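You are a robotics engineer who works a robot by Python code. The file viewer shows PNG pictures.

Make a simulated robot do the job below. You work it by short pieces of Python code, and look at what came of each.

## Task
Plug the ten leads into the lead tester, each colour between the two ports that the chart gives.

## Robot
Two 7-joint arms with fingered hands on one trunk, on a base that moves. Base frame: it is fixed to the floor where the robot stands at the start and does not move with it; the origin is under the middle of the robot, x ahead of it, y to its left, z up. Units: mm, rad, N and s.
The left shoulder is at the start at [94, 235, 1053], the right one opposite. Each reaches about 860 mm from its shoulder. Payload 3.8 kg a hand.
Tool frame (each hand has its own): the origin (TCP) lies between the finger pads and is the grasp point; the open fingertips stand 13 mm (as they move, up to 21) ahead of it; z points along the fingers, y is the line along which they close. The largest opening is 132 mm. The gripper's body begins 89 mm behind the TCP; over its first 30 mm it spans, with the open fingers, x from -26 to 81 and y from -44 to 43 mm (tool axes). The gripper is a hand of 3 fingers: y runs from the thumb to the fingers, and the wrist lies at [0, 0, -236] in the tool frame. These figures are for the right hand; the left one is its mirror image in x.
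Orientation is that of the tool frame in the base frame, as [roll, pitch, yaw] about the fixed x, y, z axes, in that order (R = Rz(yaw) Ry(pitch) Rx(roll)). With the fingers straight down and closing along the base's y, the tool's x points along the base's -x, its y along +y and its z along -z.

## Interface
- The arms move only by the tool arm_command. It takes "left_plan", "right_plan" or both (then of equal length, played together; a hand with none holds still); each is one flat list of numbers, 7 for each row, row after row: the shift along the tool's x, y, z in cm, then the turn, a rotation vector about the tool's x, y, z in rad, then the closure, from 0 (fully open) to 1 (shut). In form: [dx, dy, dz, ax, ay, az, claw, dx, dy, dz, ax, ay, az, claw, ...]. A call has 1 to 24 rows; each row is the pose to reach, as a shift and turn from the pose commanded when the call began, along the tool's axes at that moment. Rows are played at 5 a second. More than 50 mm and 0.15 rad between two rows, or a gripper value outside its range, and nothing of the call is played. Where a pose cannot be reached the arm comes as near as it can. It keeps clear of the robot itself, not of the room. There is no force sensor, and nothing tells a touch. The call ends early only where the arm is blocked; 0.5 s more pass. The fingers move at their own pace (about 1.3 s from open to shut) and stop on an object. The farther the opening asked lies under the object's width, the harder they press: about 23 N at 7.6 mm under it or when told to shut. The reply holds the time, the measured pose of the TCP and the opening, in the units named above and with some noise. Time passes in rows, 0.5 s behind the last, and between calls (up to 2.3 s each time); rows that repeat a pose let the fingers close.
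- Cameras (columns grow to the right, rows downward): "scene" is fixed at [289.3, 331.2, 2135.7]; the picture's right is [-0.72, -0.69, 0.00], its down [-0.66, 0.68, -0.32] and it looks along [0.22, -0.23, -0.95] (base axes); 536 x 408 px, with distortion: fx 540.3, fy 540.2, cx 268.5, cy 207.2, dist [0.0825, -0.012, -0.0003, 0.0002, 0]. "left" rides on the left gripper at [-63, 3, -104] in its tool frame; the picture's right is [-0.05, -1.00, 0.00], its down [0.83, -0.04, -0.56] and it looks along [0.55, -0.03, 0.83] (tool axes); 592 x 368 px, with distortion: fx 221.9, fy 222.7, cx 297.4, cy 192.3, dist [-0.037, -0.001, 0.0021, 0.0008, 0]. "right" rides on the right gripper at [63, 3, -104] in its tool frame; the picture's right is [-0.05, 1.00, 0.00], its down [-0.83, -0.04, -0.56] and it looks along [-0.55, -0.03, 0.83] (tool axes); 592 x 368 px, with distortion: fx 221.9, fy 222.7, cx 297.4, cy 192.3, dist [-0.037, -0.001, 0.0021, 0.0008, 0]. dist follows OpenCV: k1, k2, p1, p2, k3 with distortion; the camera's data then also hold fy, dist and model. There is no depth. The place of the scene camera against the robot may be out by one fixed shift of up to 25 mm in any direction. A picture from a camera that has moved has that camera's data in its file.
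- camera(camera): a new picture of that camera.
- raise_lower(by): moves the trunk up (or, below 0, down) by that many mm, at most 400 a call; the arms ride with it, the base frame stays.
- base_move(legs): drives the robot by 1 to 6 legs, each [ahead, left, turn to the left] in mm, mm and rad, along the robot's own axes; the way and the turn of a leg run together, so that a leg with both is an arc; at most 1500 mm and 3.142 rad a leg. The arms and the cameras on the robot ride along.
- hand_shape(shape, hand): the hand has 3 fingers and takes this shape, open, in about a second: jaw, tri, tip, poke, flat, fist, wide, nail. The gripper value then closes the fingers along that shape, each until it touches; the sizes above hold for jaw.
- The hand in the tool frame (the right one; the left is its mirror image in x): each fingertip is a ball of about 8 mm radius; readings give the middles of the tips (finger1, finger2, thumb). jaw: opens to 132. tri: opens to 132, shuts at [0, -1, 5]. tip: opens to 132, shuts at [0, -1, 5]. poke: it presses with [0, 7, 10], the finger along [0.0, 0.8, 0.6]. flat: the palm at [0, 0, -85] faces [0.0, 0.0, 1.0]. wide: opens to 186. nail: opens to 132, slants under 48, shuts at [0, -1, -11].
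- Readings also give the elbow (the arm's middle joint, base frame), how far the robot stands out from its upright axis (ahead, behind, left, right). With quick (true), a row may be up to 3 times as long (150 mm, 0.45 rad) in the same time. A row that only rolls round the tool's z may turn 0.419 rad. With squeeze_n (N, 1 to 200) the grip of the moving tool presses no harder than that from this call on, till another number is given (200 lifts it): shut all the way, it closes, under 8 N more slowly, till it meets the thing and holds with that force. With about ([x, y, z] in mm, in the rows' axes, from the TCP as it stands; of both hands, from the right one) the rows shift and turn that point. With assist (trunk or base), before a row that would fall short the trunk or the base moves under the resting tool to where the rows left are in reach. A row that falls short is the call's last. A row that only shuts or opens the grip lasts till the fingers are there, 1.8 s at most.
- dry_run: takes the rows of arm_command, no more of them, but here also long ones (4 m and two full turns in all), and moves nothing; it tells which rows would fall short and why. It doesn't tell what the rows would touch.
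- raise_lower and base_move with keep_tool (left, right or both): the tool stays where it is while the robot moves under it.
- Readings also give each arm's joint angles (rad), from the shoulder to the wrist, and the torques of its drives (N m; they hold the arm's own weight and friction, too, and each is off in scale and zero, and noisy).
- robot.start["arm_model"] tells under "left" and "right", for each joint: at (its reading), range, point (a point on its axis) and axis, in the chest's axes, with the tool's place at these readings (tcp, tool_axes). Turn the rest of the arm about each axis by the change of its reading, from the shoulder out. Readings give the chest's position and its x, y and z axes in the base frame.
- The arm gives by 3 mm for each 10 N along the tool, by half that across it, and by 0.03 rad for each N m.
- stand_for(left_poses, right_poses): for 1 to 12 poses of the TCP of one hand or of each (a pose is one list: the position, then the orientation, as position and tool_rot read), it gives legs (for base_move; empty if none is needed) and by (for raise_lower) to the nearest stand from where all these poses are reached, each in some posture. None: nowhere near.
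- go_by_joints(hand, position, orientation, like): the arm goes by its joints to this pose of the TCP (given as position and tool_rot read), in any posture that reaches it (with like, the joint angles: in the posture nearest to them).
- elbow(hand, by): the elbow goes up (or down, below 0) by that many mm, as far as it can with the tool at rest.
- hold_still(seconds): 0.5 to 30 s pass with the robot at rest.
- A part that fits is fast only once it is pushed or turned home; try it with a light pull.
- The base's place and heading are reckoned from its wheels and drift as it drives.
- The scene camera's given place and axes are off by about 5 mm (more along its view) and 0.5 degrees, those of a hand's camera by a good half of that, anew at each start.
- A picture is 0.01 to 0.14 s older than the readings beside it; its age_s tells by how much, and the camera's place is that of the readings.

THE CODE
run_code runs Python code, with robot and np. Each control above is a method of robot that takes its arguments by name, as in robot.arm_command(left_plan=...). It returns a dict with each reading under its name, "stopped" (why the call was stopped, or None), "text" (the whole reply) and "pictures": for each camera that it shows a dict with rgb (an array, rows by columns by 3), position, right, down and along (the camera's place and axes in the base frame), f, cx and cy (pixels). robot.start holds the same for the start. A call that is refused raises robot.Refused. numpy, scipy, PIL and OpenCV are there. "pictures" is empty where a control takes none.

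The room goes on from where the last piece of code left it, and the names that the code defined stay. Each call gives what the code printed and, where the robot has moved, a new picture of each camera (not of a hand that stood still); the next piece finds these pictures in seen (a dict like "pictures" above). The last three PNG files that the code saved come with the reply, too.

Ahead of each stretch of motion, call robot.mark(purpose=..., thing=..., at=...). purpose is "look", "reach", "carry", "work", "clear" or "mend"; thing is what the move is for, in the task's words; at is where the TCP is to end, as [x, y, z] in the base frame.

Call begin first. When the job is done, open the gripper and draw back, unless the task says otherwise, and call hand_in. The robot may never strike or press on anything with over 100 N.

Request:
begin()

```text
The code runs in /workdir/runs/start0.
time: 0.0
left_position: [451.7, 214.7, 1001.7]
left_tool_rot: [3.141, 0.001, 3.141]
left_width: 132.1
left_shape: jaw
left_fingertips: [[-11.5, 74.2, 5.1], [11.4, 74.3, 4.9], [0.3, -74.6, 4.3]]
left_joint angles: [1.913, 1.269, -0.75, 1.923, -1.26, 2.011, -0.374]
left_joint torques: [12.26, 4.69, 6.11, -1.49, -0.05, -0.04, -0.08]
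left_elbow: [330.7, 454.9, 1101.9]
right_position: [286.4, -102.7, 1069.6]
right_tool_rot: [-3.141, 0.0, 3.139]
right_width: 131.8
right_shape: jaw
right_fingertips: [[12.1, 74.2, 4.9], [-11.8, 74.3, 4.7], [0.1, -74.9, 3.9]]
right_joint angles: [2.278, 0.99, -0.698, 2.183, 2.318, -1.958, 0.389]
right_joint torques: [7.97, 1.68, 3.9, -2.01, 0.03, 0.1, 0.04]
right_elbow: [365.9, -359.9, 1175.5]
trunk travel left (down, up): [-350.0, 132.0]
robot x, y, heading: [3.0, -2.7, 0.002]
stands out: [539.0, 280.0, 526.0, 433.0]
chest position: [45.9, -0.3, 1048.7]
chest axes: [[0.874, 0.0, -0.4859], [0.0, 1.0, 0.0], [0.4859, 0.0, 0.874]]
at 0 s; pictures: scene, right, left
```

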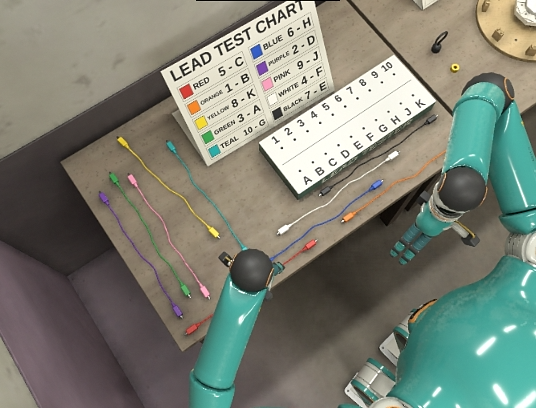

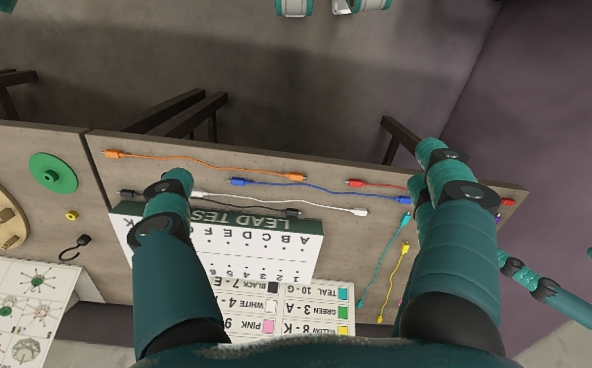

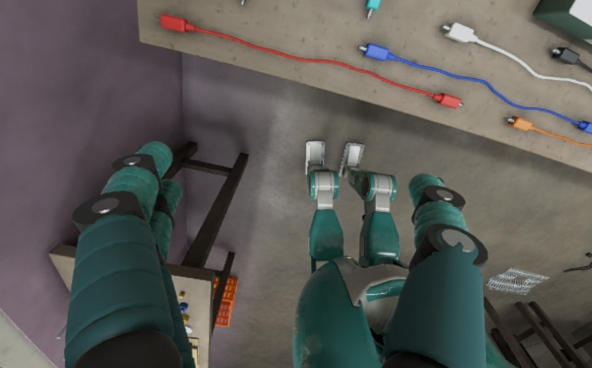

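```python
import cv2, json
from PIL import Image
s=robot.start
for k,v in s.items():
    if k not in('pictures','text'): print(k,v)
for c,p in s['pictures'].items():
    print(c,{k:v for k,v in p.items() if k!='rgb'})
def save(img,name,sc=3,box=None):
    if box is not None: img=img[box[1]:box[3],box[0]:box[2]]
    im=cv2.resize(img,None,fx=sc,fy=sc,interpolation=cv2.INTER_CUBIC)
    Image.fromarray(im).save(name)
save(s['pictures']['scene']['rgb'],'a.png',3)
save(s['pictures']['right']['rgb'],'b.png',3)
save(s['pictures']['left']['rgb'],'c.png',3)
```

```text
stopped None
time 0.0
left_position [451.7, 214.7, 1001.7]
left_tool_rot [3.141, 0.001, 3.141]
left_width 132.1
left_shape jaw
left_fingertips [[-11.5, 74.2, 5.1], [11.4, 74.3, 4.9], [0.3, -74.6, 4.3]]
left_joint angles [1.913, 1.269, -0.75, 1.923, -1.26, 2.011, -0.374]
left_joint torques [12.26, 4.69, 6.11, -1.49, -0.05, -0.04, -0.08]
left_elbow [330.7, 454.9, 1101.9]
right_position [286.4, -102.7, 1069.6]
right_tool_rot [-3.141, 0.0, 3.139]
right_width 131.8
right_shape jaw
right_fingertips [[12.1, 74.2, 4.9], [-11.8, 74.3, 4.7], [0.1, -74.9, 3.9]]
right_joint angles [2.278, 0.99, -0.698, 2.183, 2.318, -1.958, 0.389]
right_joint torques [7.97, 1.68, 3.9, -2.01, 0.03, 0.1, 0.04]
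right_elbow [365.9, -359.9, 1175.5]
trunk travel left (down, up) [-350.0, 132.0]
robot x, y, heading [3.0, -2.7, 0.002]
stands out [539.0, 280.0, 526.0, 433.0]
chest position [45.9, -0.3, 1048.7]
chest axes [[0.874, 0.0, -0.4859], [0.0, 1.0, 0.0], [0.4859, 0.0, 0.874]]
arm_model {'left': {'at': [1.91288, 1.26903, -0.75032, 1.9237, -1.2596, 2.00992, -0.37402], 'range': [[-1.15192, 2.96706], [-0.40143, 2.56563], [-2.56563, 2.56563], [0.03491, 2.51327], [-2.86234, 2.86234], [-2.00713, 2.00713], [-3.00197, 3.00197]], 'point': [[20.0, 173.9, 0.0], [39.2, 234.9, 26.0], [90.8, 305.6, 67.1], [219.5, 452.1, 184.5], [245.1, 385.8, 254.4], [261.8, 215.3, 362.3], [288.5, 215.3, 314.2]], 'axis': [[0.0, -0.9553, -0.2955], [-0.3355, -0.2784, 0.9], [-0.5333, -0.7314, -0.4251], [0.7968, -0.2655, -0.5428], [-0.0824, 0.8422, -0.5329], [0.8138, 0.3655, 0.4518], [-0.4856, 0.0008, 0.8742]], 'slides': [False, False, False, False, False, False, False], 'tcp': [376.6, 215.1, 155.7], 'tool_axes': [[-0.8742, -0.0001, -0.4856], [0.0002, 1.0, -0.0007], [0.4856, -0.0008, -0.8742]]}, 'right': {'at': [2.278, 0.98873, -0.69761, 2.18288, 2.3178, -1.95774, 0.39008], 'range': [[-1.15192, 2.96706], [-0.40143, 2.56563], [-2.56563, 2.56563], [0.03491, 2.51327], [-2.86234, 2.86234], [-2.00713, 2.00713], [-3.00197, 3.00197]], 'point': [[20.0, -173.9, 0.0], [35.5, -233.0, 32.1], [92.3, -277.4, 96.7], [219.2, -359.5, 266.8], [183.5, -276.7, 309.5], [84.2, -103.4, 341.8], [110.9, -103.4, 293.7]], 'axis': [[0.0, -0.9553, 0.2955], [0.6497, -0.2246, -0.7262], [0.5869, -0.459, 0.667], [-0.7877, -0.5145, 0.339], [-0.4907, 0.8566, 0.1597], [0.8085, 0.3793, 0.4499], [0.486, 0.0009, -0.874]], 'slides': [False, False, False, False, False, False, False], 'tcp': [199.0, -103.2, 135.2], 'tool_axes': [[-0.874, 0.001, -0.486],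 [0.0005, 1.0, 0.0012], [0.486, 0.0009, -0.874]]}}
scene {'position': array([ 289.3,  331.2, 2135.7]), 'right': array([-0.7224, -0.6915,  0.    ]), 'down': array([-0.6553,  0.6846, -0.3192]), 'along': array([ 0.2207, -0.2306, -0.9477]), 'f': 540.3, 'cx': 268.5, 'cy': 207.2, 'fy': 540.2, 'dist': array([ 0.0825, -0.012 , -0.0003,  0.0002,  0.    ]), 'model': 'radial', 'age_s': 0.103}
right {'position': array([ 223.4,  -99.8, 1175.5]), 'right': array([0.0514, 0.9987, 0.0014]), 'down': array([ 0.8312, -0.0435,  0.5543]), 'along': array([ 0.5537, -0.0274, -0.8323]), 'f': 221.9, 'cx': 297.4, 'cy': 192.3, 'fy': 222.7, 'dist': array([-0.037 , -0.001 ,  0.0021,  0.0008,  0.    ]), 'model': 'radial', 'age_s': 0.087}
left {'position': array([ 512.3,  218.1, 1105.7]), 'right': array([ 0.0517, -0.9986,  0.0029]), 'down': array([-0.8306, -0.0414,  0.5552]), 'along': array([-0.5545, -0.0311, -0.8317]), 'f': 221.9, 'cx': 297.4, 'cy': 192.3, 'fy': 222.7, 'dist': array([-0.037 , -0.001 ,  0.0021,  0.0008,  0.    ]), 'model': 'radial', 'age_s': 0.085}
at 0 s; pictures: a.png, b.png, c.png
```

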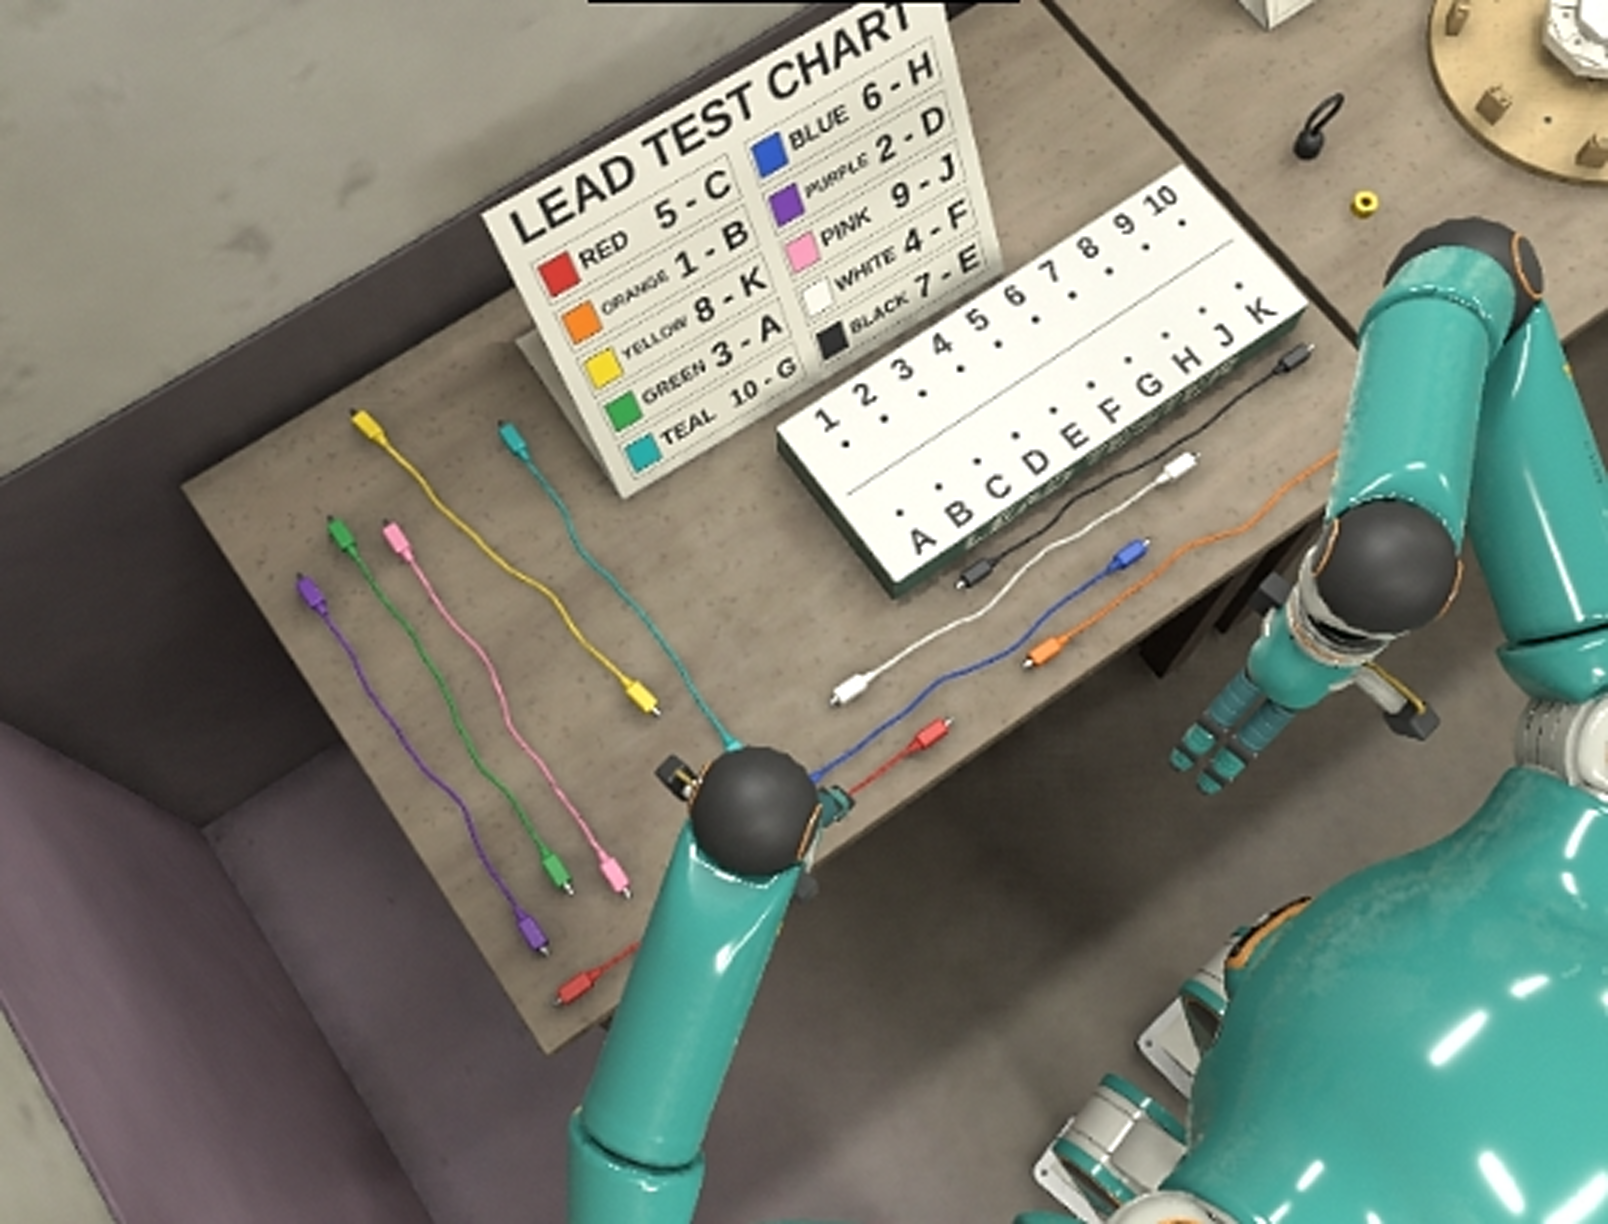

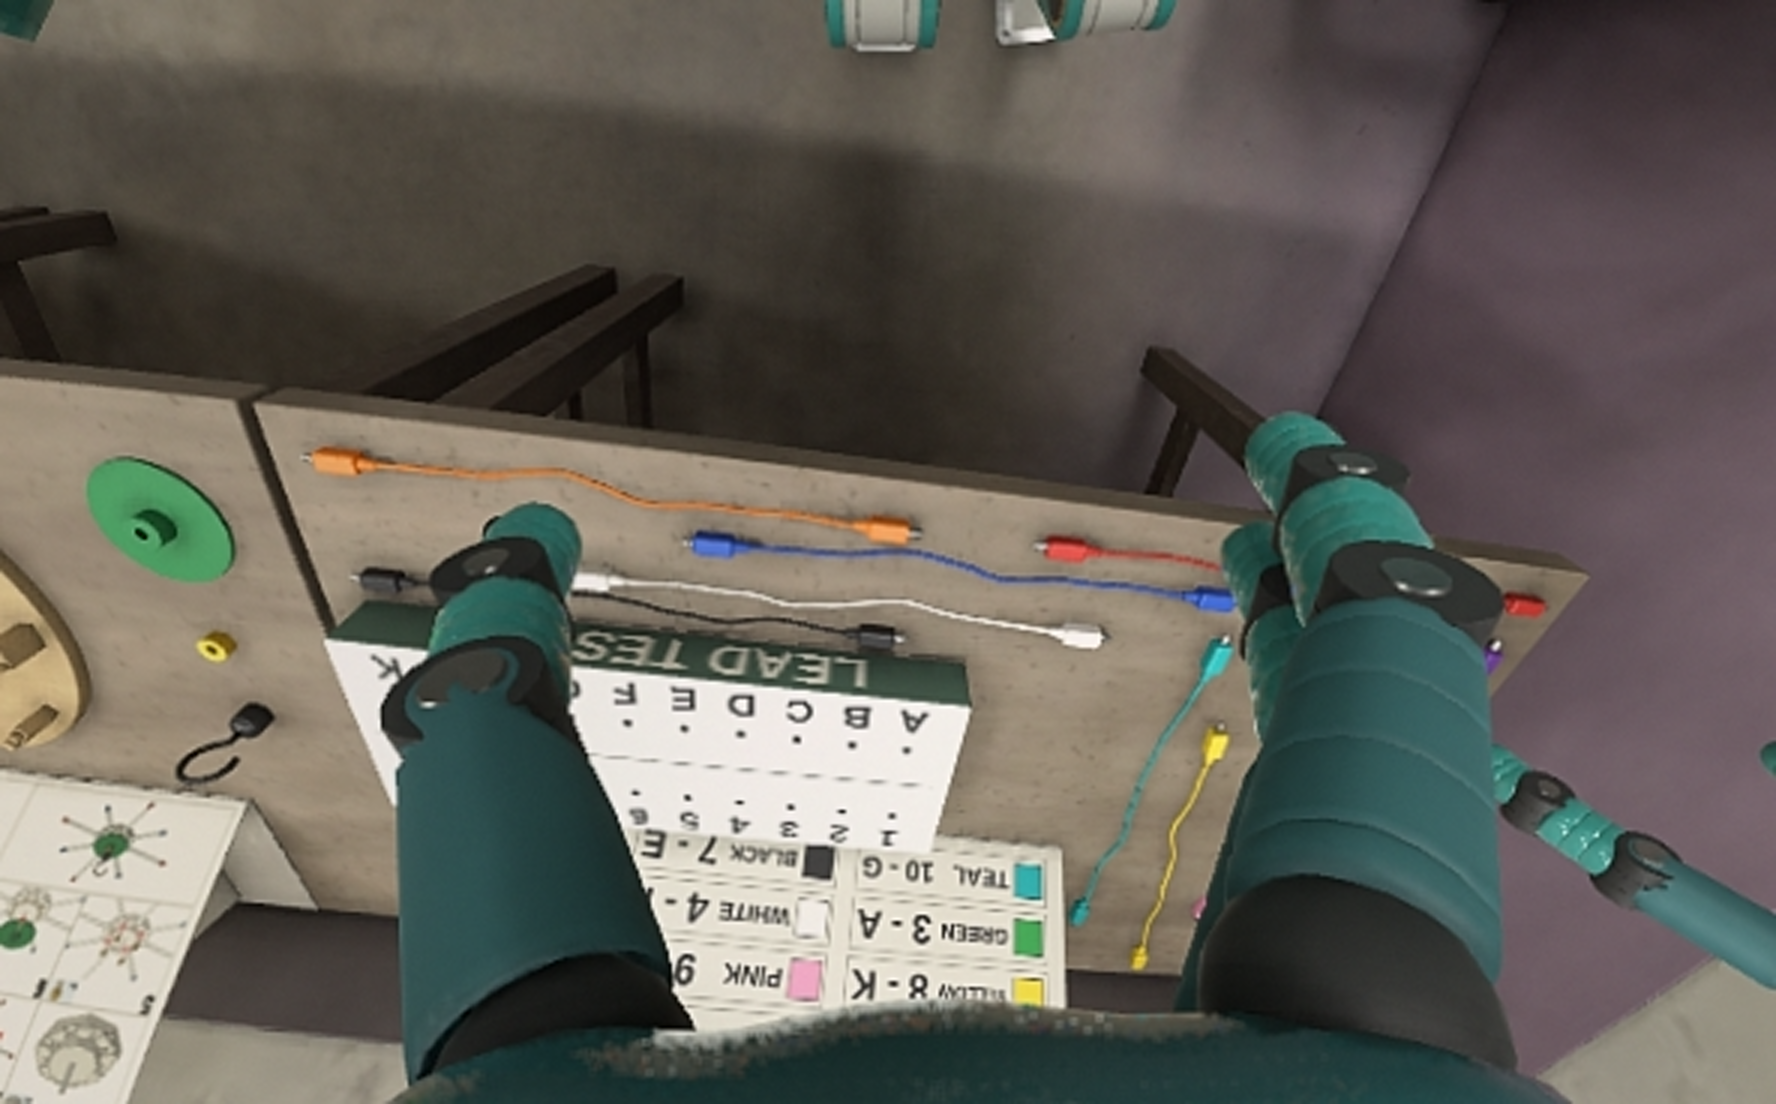

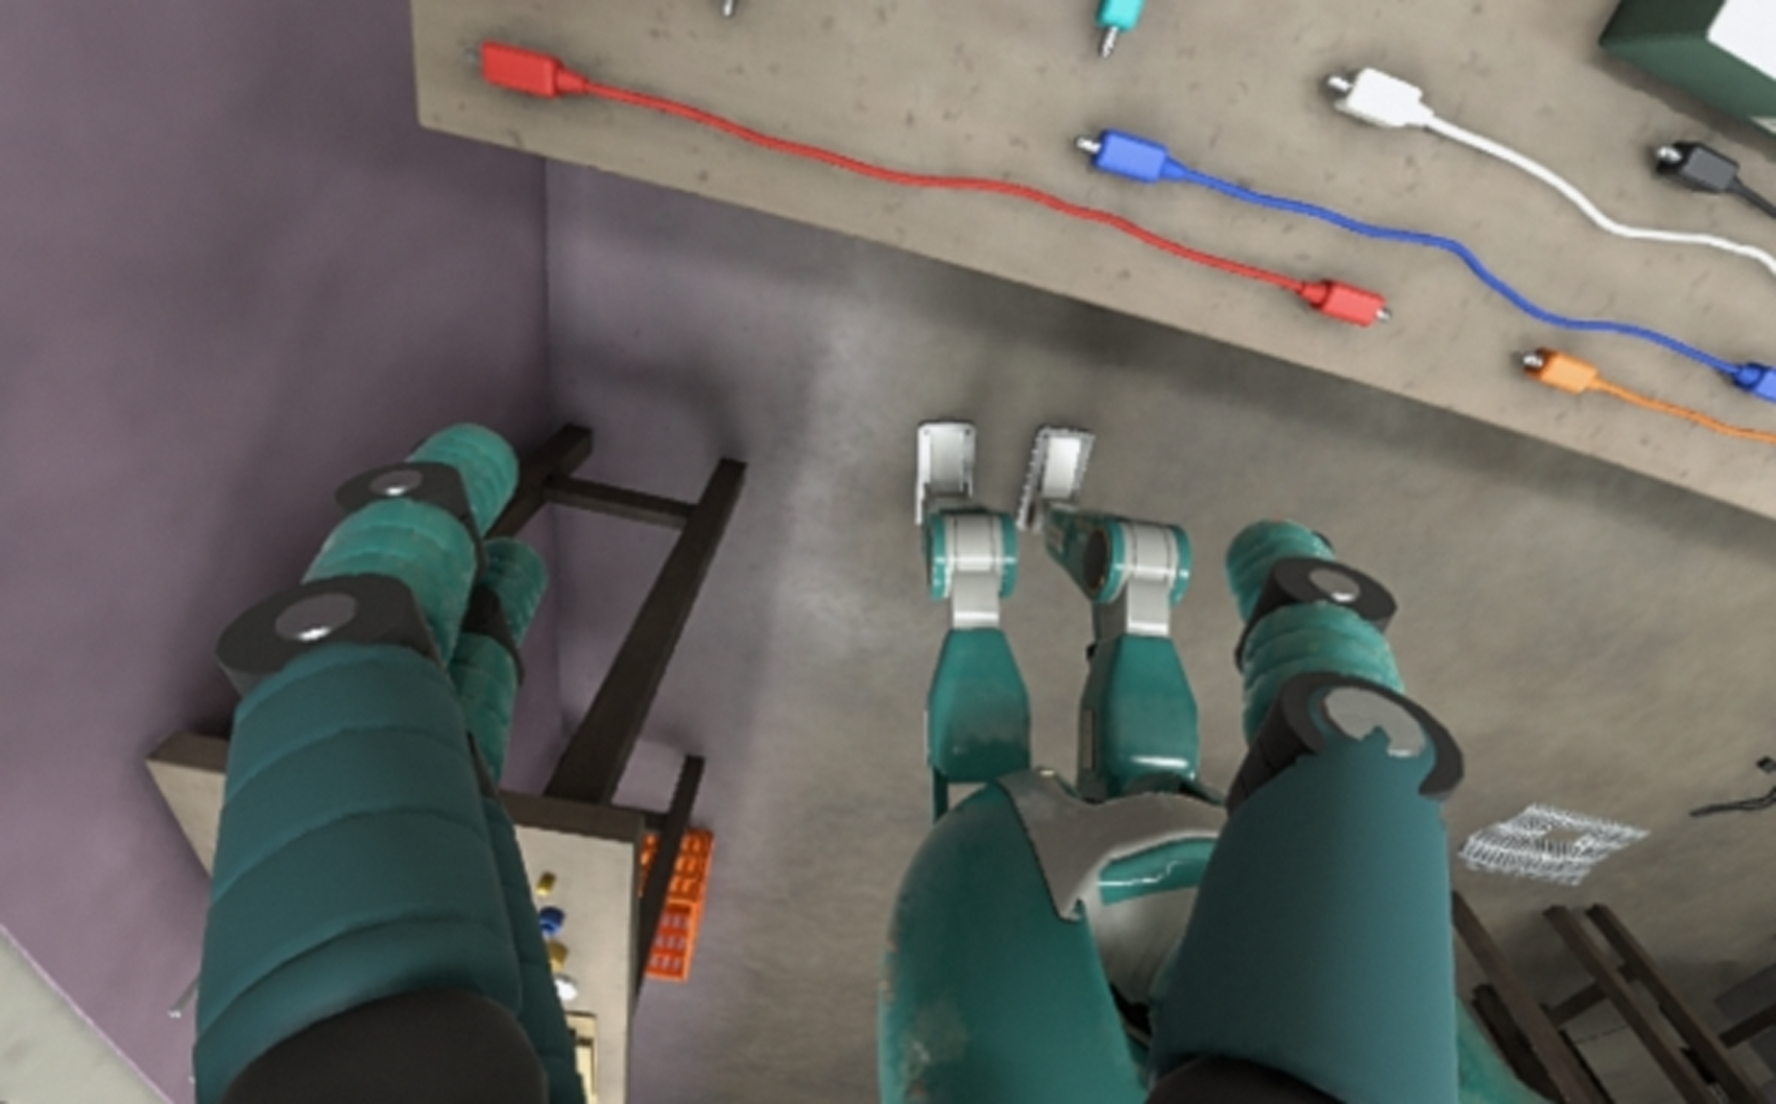

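```python
from scipy.spatial.transform import Rotation as Rot
from scipy.optimize import least_squares
np.set_printoptions(precision=2,suppress=True,linewidth=160)
def Kof(p): return np.array([[p['f'],0,p['cx']],[0,p['fy'],p['cy']],[0,0,1.]])
def Rof(p):
    R=np.array([p['right'],p['down'],p['along']],float).T
    U,_,V=np.linalg.svd(R); return U@V
def proj(p,X):
    X=np.atleast_2d(np.array(X,float)); Xc=(X-p['position'])@Rof(p)
    x=Xc[:,0]/Xc[:,2]; y=Xc[:,1]/Xc[:,2]; k1,k2,p1,p2,k3=p['dist']; r2=x*x+y*y
    f=1+k1*r2+k2*r2**2+k3*r2**3
    xd=x*f+2*p1*x*y+p2*(r2+2*x*x); yd=y*f+p1*(r2+2*y*y)+2*p2*x*y
    return np.c_[xd*p['f']+p['cx'],yd*p['fy']+p['cy']]
def ray(p,uv):
    uv=np.array(uv,float).reshape(-1,1,2)
    n=cv2.undistortPointsIter(uv,Kof(p),np.array(p['dist'],float),None,None,(3,50,1e-9)).reshape(-1,2)
    d=np.c_[n,np.ones(len(n))]@Rof(p).T
    return d/np.linalg.norm(d,axis=1)[:,None]
def onz(p,uv,z):
    d=ray(p,uv); t=(z-p['position'][2])/d[:,2]
    return p['position']+d*t[:,None]
def tri(obs):
    A=np.zeros((3,3));b=np.zeros(3)
    for p,uv in obs:
        d=ray(p,uv)[0]; M=np.eye(3)-np.outer(d,d); A+=M; b+=M@p['position']
    X=np.linalg.solve(A,b)
    return X,[ (proj(p,X)[0]-np.array(uv)).round(1) for p,uv in obs]
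def shot(cam,n=6):
    ps=[robot.camera(camera=cam)['pictures'][cam] for i in range(n)]
    p=dict(ps[-1]); p['rgb']=np.clip(np.mean([q['rgb'].astype(float) for q in ps],0)+.5,0,255).astype(np.uint8)
    for k in('position','right','down','along'): p[k]=np.mean([q[k] for q in ps],0)
    return p
r=robot.camera(camera='scene'); print(r['text'])
S0=shot('scene',8);R0=shot('right',8);L0=shot('left',8)
r=robot.camera(camera='scene'); print(r['text'])
for p in (S0,R0,L0): print({k:v for k,v in p.items() if k in('position','right','down','along')})
save(S0['rgb'],'a.png',7,(240,40,460,220))
save(S0['rgb'],'b.png',7,(80,120,260,350))
save(L0['rgb'],'c.png',6,(330,0,592,150))
```

```text
taken
taken
{'position': array([ 289.3,  331.2, 2135.7]), 'right': array([-0.72, -0.69,  0.  ]), 'down': array([-0.66,  0.68, -0.32]), 'along': array([ 0.22, -0.23, -0.95])}
{'position': array([ 223.4,  -99.8, 1175.5]), 'right': array([0.05, 1.  , 0.  ]), 'down': array([ 0.83, -0.04,  0.55]), 'along': array([ 0.55, -0.03, -0.83])}
{'position': array([ 512.3,  218.1, 1105.7]), 'right': array([ 0.05, -1.  ,  0.  ]), 'down': array([-0.83, -0.04,  0.56]), 'along': array([-0.55, -0.03, -0.83])}
at 0 s; pictures: a.png, b.png, c.png
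```

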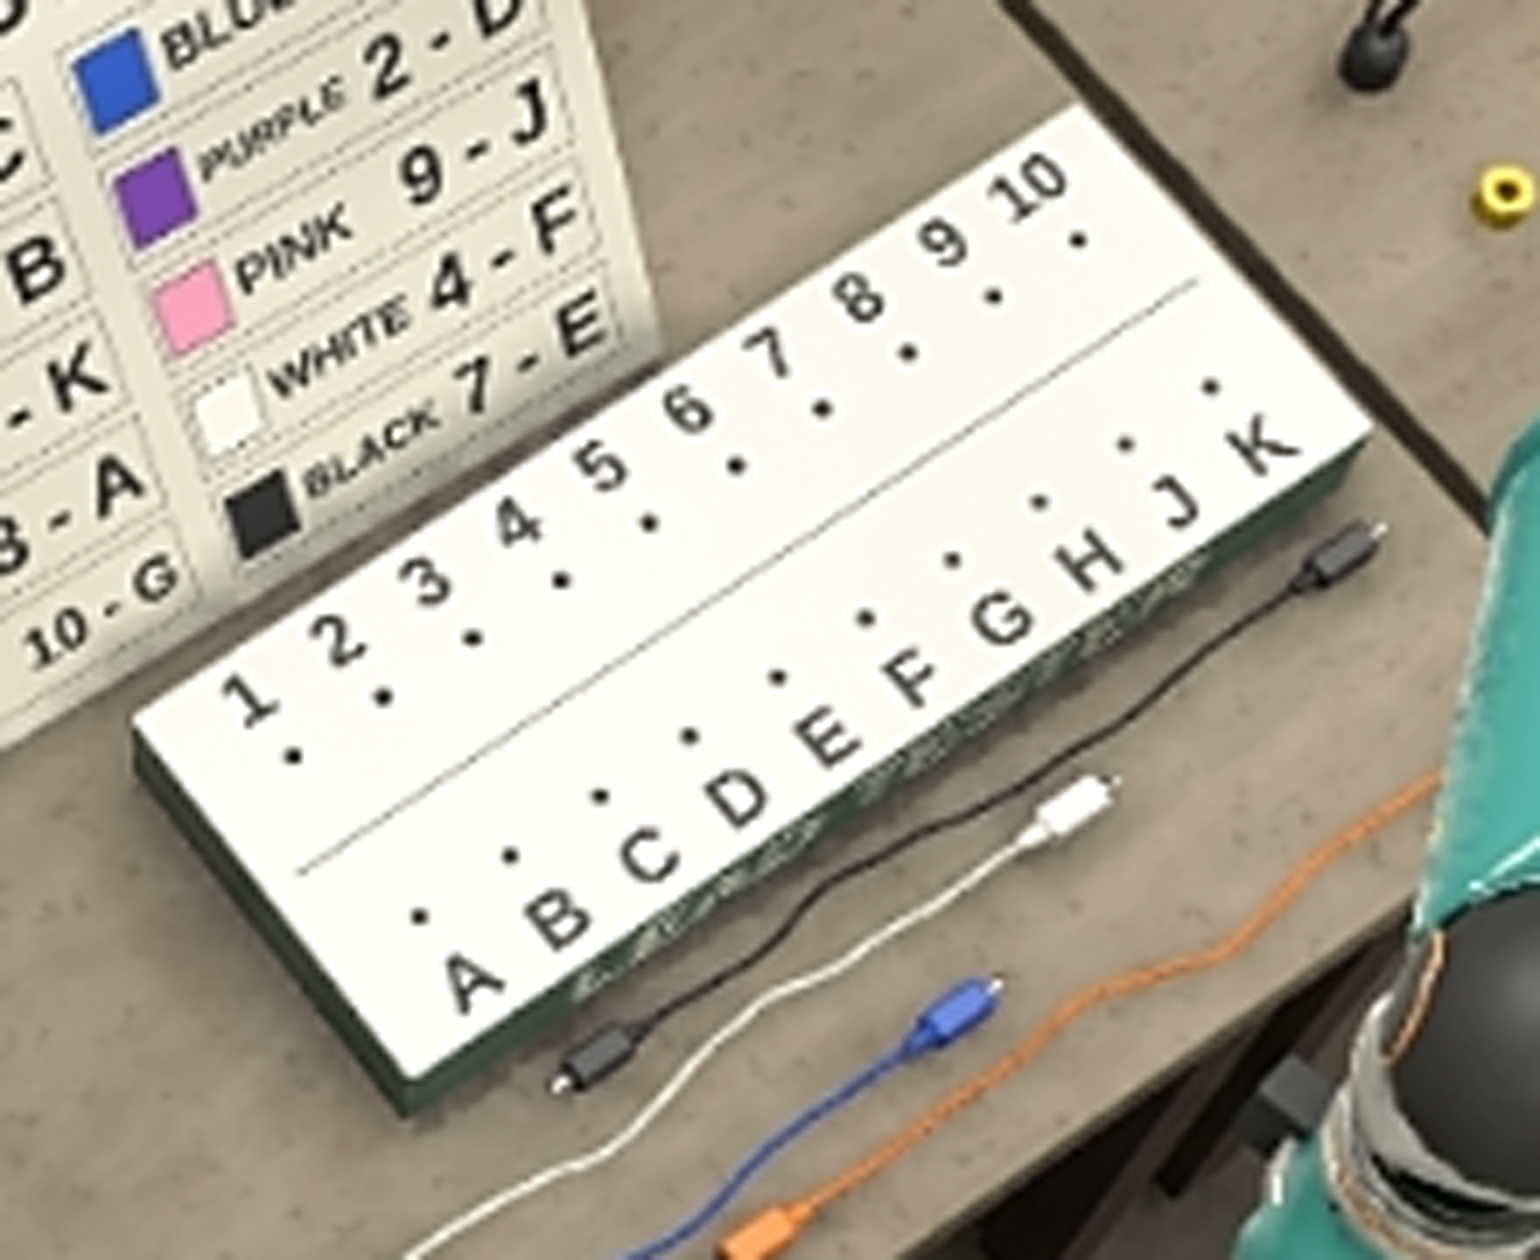

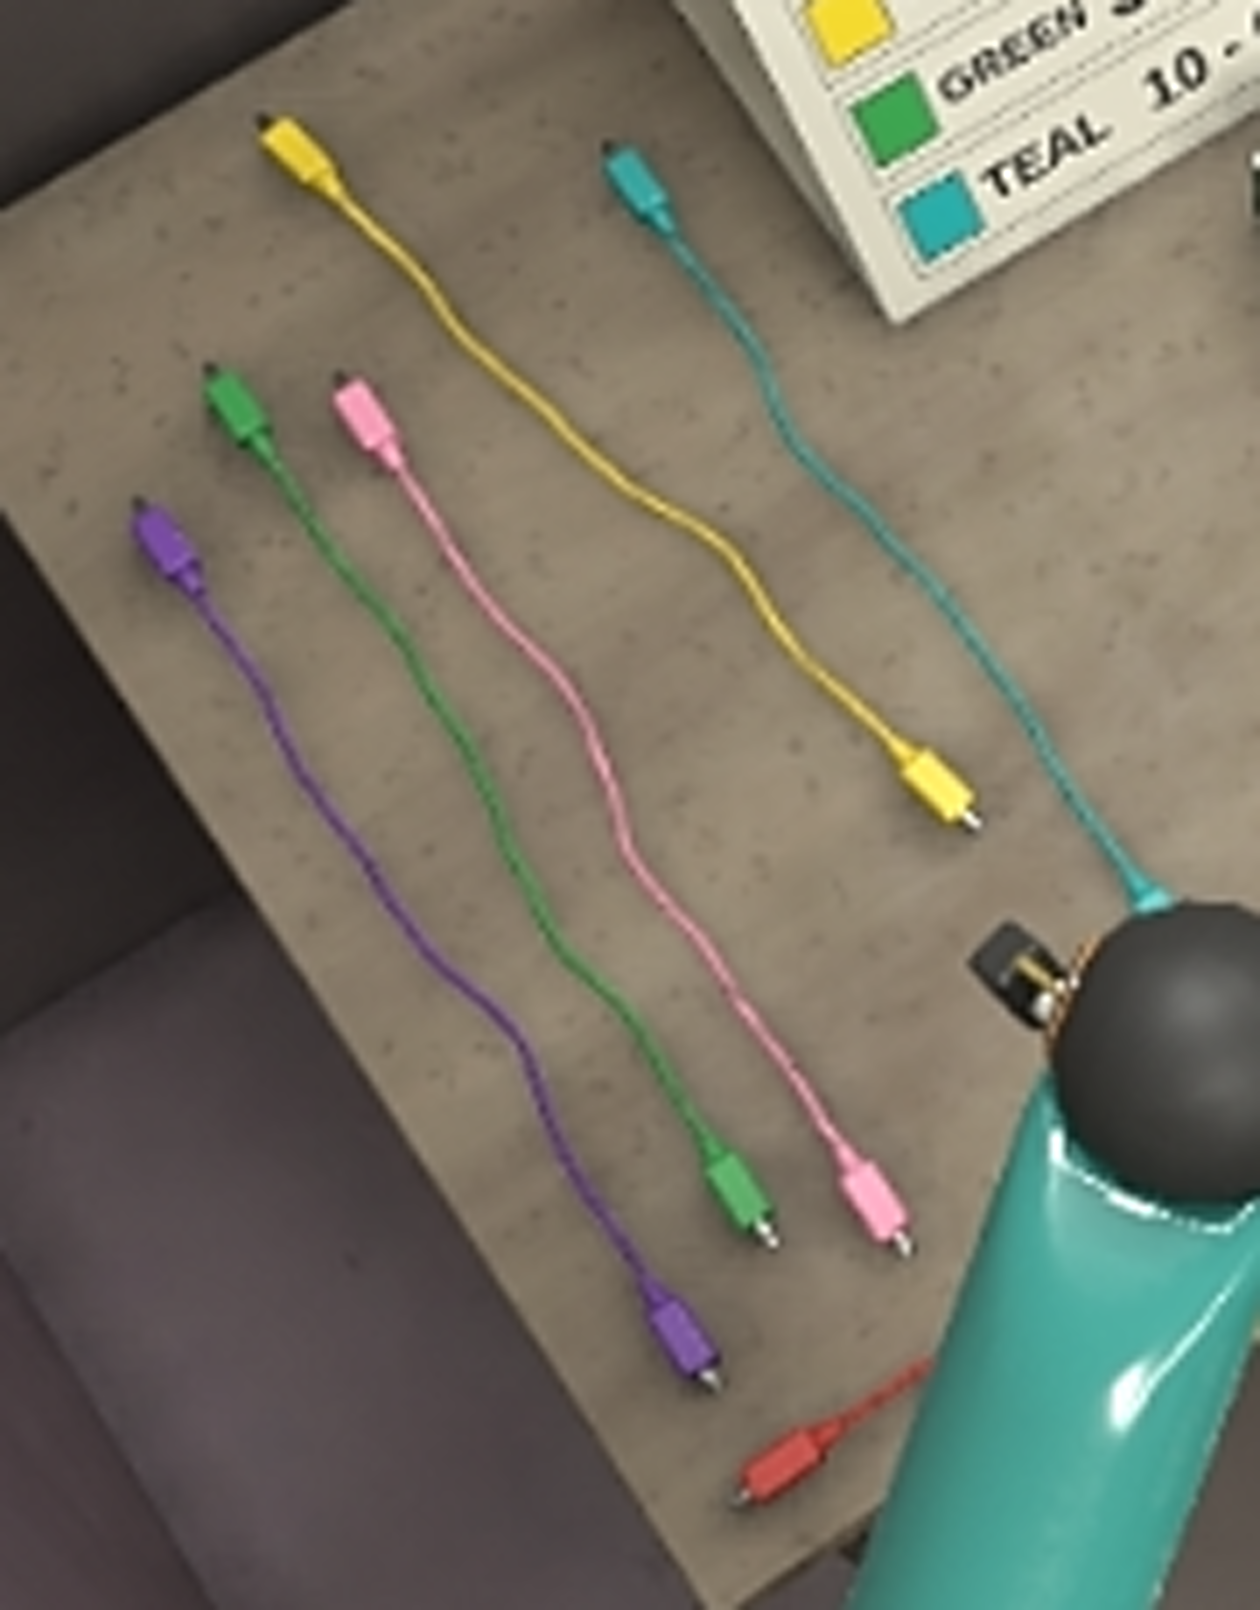

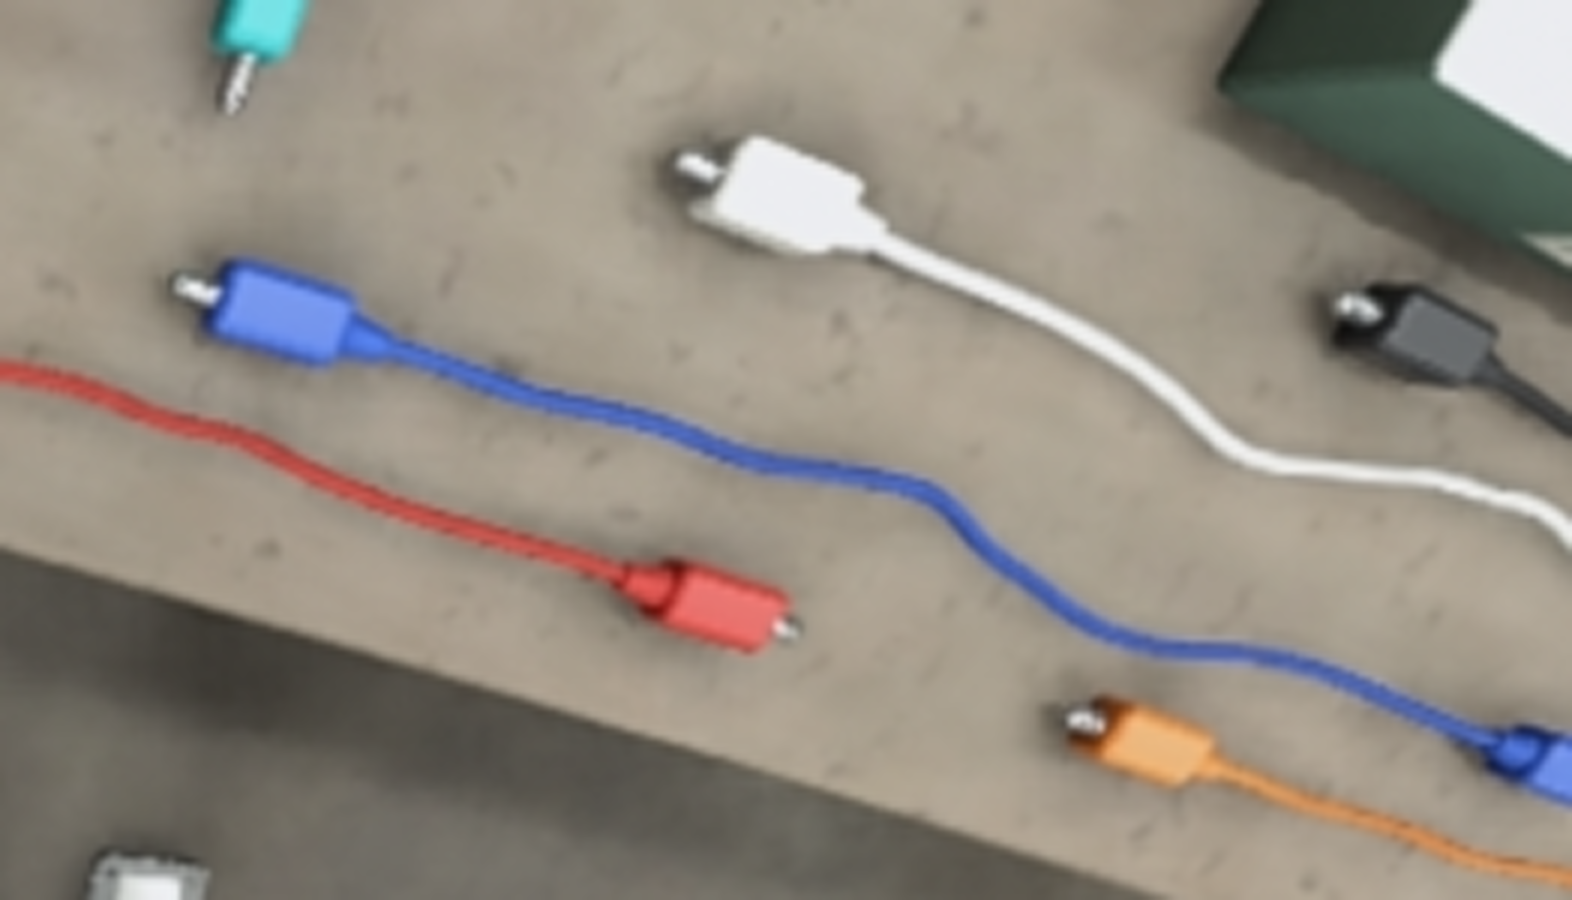

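```python
def px(X,Y,sc=3,o=(0,0)): return (o[0]+(X+.5)/sc-.5,o[1]+(Y+.5)/sc-.5)
pts={
'redR':[(S0,px(932,735)),(R0,px(1066,548)),(L0,px(1348,303))],
'orgL':[(S0,px(1044,651)),(R0,px(887,531)),(L0,px(1561,371))],
'whtL':[(S0,px(849,689)),(R0,px(1083,636)),(L0,px(1381,99))],
'blkL':[(S0,px(974,573)),(R0,px(876,636)),(L0,px(1703,168))],
'redL':[(S0,px(574,989)),(R0,px(1523,605)),(L0,px(519,69))],
'bluL':[(R0,px(1216,600)),(L0,px(1130,156))],
'bluR':[(S0,px(1131,553)),(R0,px(713,545))],
'blkR':[(S0,px(1296,358)),(R0,px(381,580))],
'cornerFLtop':[(S0,px(415,1078,7,(240,40))),(R0,px(969,708)),(L0,px(1436,72,6,(330,0)))],
'cornerFLbot':[(S0,px(406,1117,7,(240,40))),(R0,px(964,662)),(L0,px(1220,86,6,(330,0)))],
'A':[(S0,px(419,915,7,(240,40))),(R0,px(907,750))],
'F':[(S0,px(866,617,7,(240,40))),(R0,px(627,722))],
'1':[(S0,px(293,756,7,(240,40))),(R0,px(891,815))],
'6':[(S0,px(736,465,7,(240,40))),(R0,px(636,792))],
'tablecorner':[(S0,px(548,1052)),(R0,px(1589,574)),(L0,px(420,124))],
'yelF':[(S0,px(366,426)),(R0,px(1139,958))],
'yelN':[(S0,px(641,696)),(R0,px(1215,743))],
}
for k,o in pts.items():
    X,e=tri(o); print(k,X,e)
    if len(o)==3: print('    R-L only',*tri(o[1:]))
save(R0['rgb'],'a.png',6,(90,120,350,300))
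```

```text
redR [459.72   4.54 789.4 ] [array([-1.8, -0.7]), array([-0.5, -1. ]), array([0.2, 2.5])]
    R-L only [462.7    5.89 788.66] [array([-0.1,  0.1]), array([-0.2,  0.1])]
orgL [ 439.07 -116.48  791.43] [array([-1.9, -0.1]), array([-1., -1.]), array([0.9, 1.6])]
    R-L only [ 441.42 -114.44  791.03] [array([ 0.1, -0.1]), array([ 0.3, -0.1])]
whtL [537.39  23.95 790.84] [array([-1.3, -0.4]), array([-0.4, -0.1]), array([-0.3,  3. ])]
    R-L only [539.8   24.94 789.7 ] [array([-0.2,  0.4]), array([-0.9,  0.6])]
blkL [ 529.83 -129.59  791.57] [array([-1.2, -0.1]), array([-0.8,  0.3]), array([-1.3,  2.3])]
    R-L only [ 531.48 -128.57  791.03] [array([-0.3,  0.7]), array([-1.6,  0.8])]
redL [528.69 361.4  785.38] [array([-1.9, -1.3]), array([ 1.9, -0.8]), array([4.2, 3.1])]
    R-L only [533.54 366.15 780.41] [array([ 1.2, -0.4]), array([ 1.3, -1.5])]
bluL [512.92 119.63 786.84] [array([ 0., -0.]), array([ 0., -0.])]
bluR [ 437.19 -229.93  809.05] [array([-0.8,  1.2]), array([-1.8,  0.7])]
blkR [ 458.79 -484.3   791.25] [array([-2.6,  0.8]), array([-3.9, -0.7])]
cornerFLtop [566.33 -64.26 830.47] [array([-1.8, -0.2]), array([-0.7, -0.2]), array([-0.3,  4. ])]
    R-L only [569.37 -62.86 829.25] [array([-0.2,  0.4]), array([-1. ,  0.5])]
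cornerFLbot [566.73 -64.49 782.73] [array([-1.5,  0.2]), array([-1.1,  0.5]), array([-1.1,  3.4])]
    R-L only [568.71 -62.85 781.77] [array([-0.4,  0.8]), array([-2.2,  1.4])]
A [ 602.64 -110.77  837.15] [array([-0.4,  0.9]), array([-0.9,  0.6])]
F [ 564.31 -314.67  836.31] [array([-1.4,  1.3]), array([-2.4,  0.6])]
1 [ 681.81 -126.73  833.92] [array([-0.4,  0.8]), array([-0.8,  0.5])]
6 [ 643.11 -330.17  834.79] [array([-1.4,  1.3]), array([-2.2,  0.6])]
tablecorner [508.98 410.48 777.95] [array([-2.1, -1.1]), array([ 2. , -0.5]), array([4.9, 3. ])]
    R-L only [513.82 417.45 771.54] [array([ 1.4, -0.4]), array([ 1.4, -1.4])]
yelF [1022.94  144.01  786.41] [array([-0. ,  0.2]), array([-0.1,  0.1])]
yelN [660.08 150.24 789.47] [array([ 0. , -0.2]), array([ 0.1, -0.1])]
at 0 s; pictures: a.png
```

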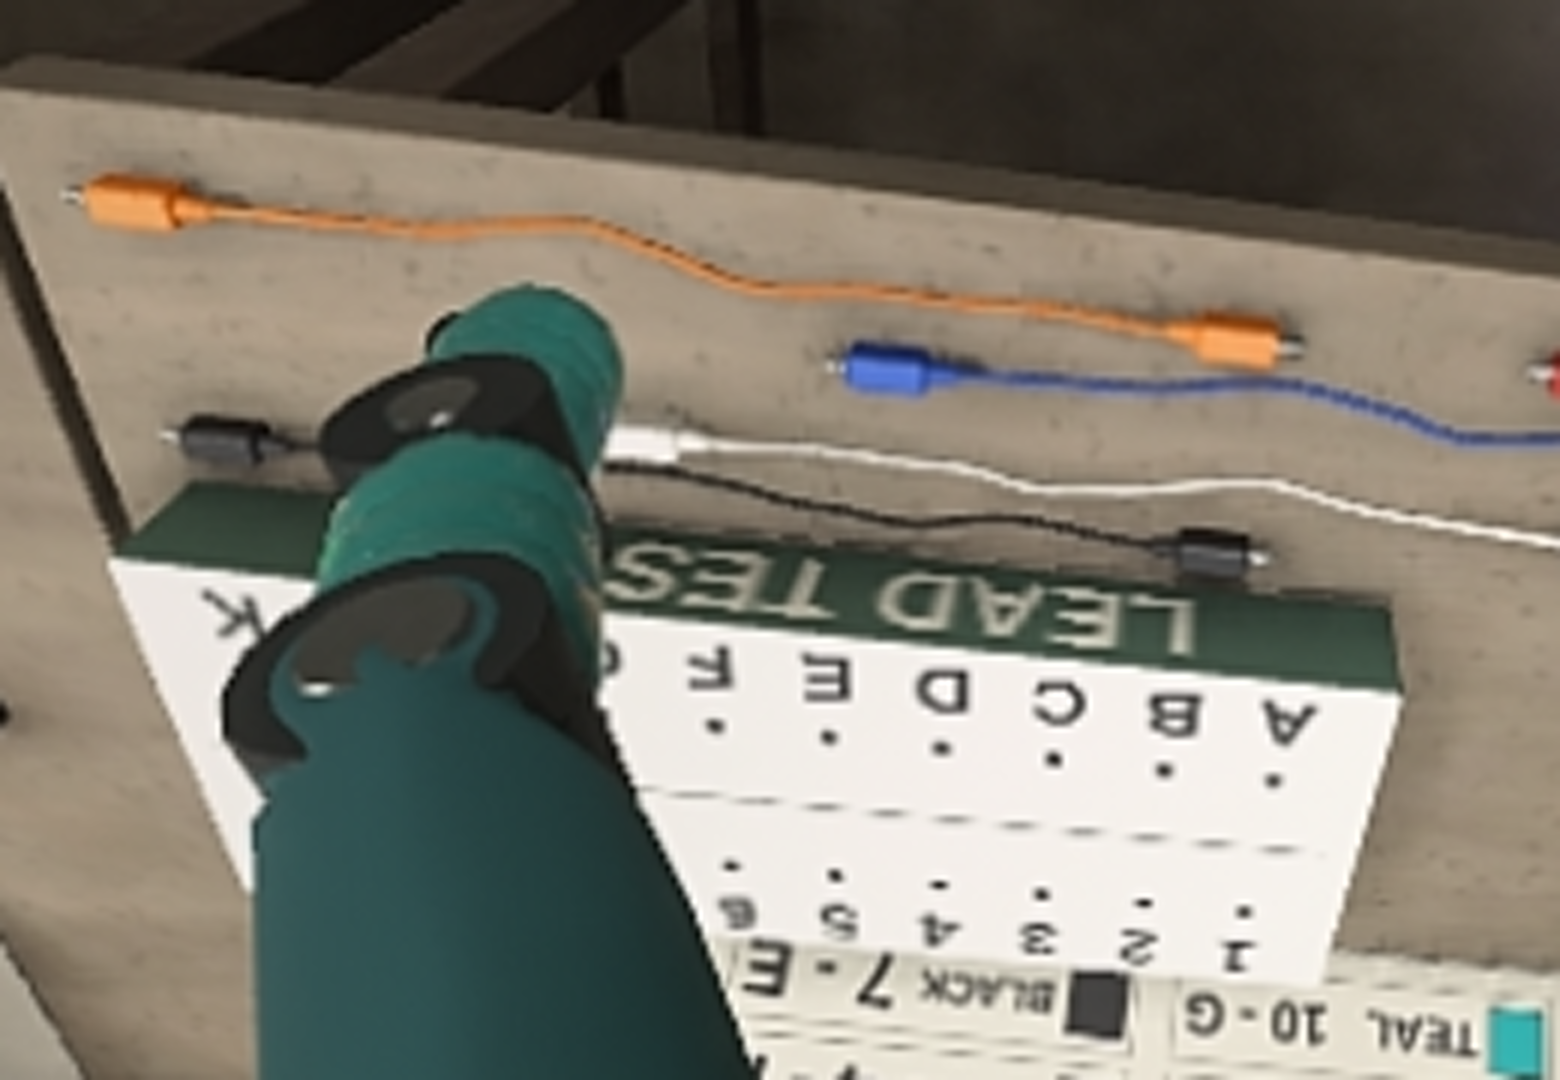

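```python
def ortho(p,z,xr,yr,res=1.0,grid=50,img=None):
    # picture: up = +x, left = +y
    xs=np.arange(xr[1],xr[0],-res); ys=np.arange(yr[1],yr[0],-res)
    XX,YY=np.meshgrid(xs,ys,indexing='ij')
    uv=proj(p,np.c_[XX.ravel(),YY.ravel(),np.full(XX.size,z)]).astype(np.float32)
    im=cv2.remap(p['rgb'] if img is None else img,uv[:,0].reshape(XX.shape),uv[:,1].reshape(XX.shape),cv2.INTER_CUBIC)
    im=np.ascontiguousarray(im)
    if grid:
        ov=im.copy()
        for x in np.arange(np.ceil(xr[0]/grid)*grid,xr[1],grid):
            r=int(round((xr[1]-x)/res)); cv2.line(ov,(0,r),(im.shape[1],r),(0,255,255),1)
        for y in np.arange(np.ceil(yr[0]/grid)*grid,yr[1],grid):
            c=int(round((yr[1]-y)/res)); cv2.line(ov,(c,0),(c,im.shape[0]),(0,255,255),1)
        im=cv2.addWeighted(im,.75,ov,.25,0)
        for x in np.arange(np.ceil(xr[0]/grid)*grid,xr[1],grid):
            r=int(round((xr[1]-x)/res)); cv2.putText(im,'%d'%x,(2,r-2),0,.4,(255,255,0),1)
        for y in np.arange(np.ceil(yr[0]/grid)*grid,yr[1],grid):
            c=int(round((yr[1]-y)/res)); cv2.putText(im,'%d'%y,(c+2,12),0,.4,(255,255,0),1)
    return im
Image.fromarray(ortho(S0,788,(250,1150),(-700,500),0.75)).save('a.png')
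Image.fromarray(ortho(L0,788,(430,590),(-160,200),0.22,10)).save('b.png')
Image.fromarray(ortho(L0,788,(490,590),(280,420),0.12,10)).save('c.png')
```

```text
at 0 s; pictures: a.png, b.png, c.png
```

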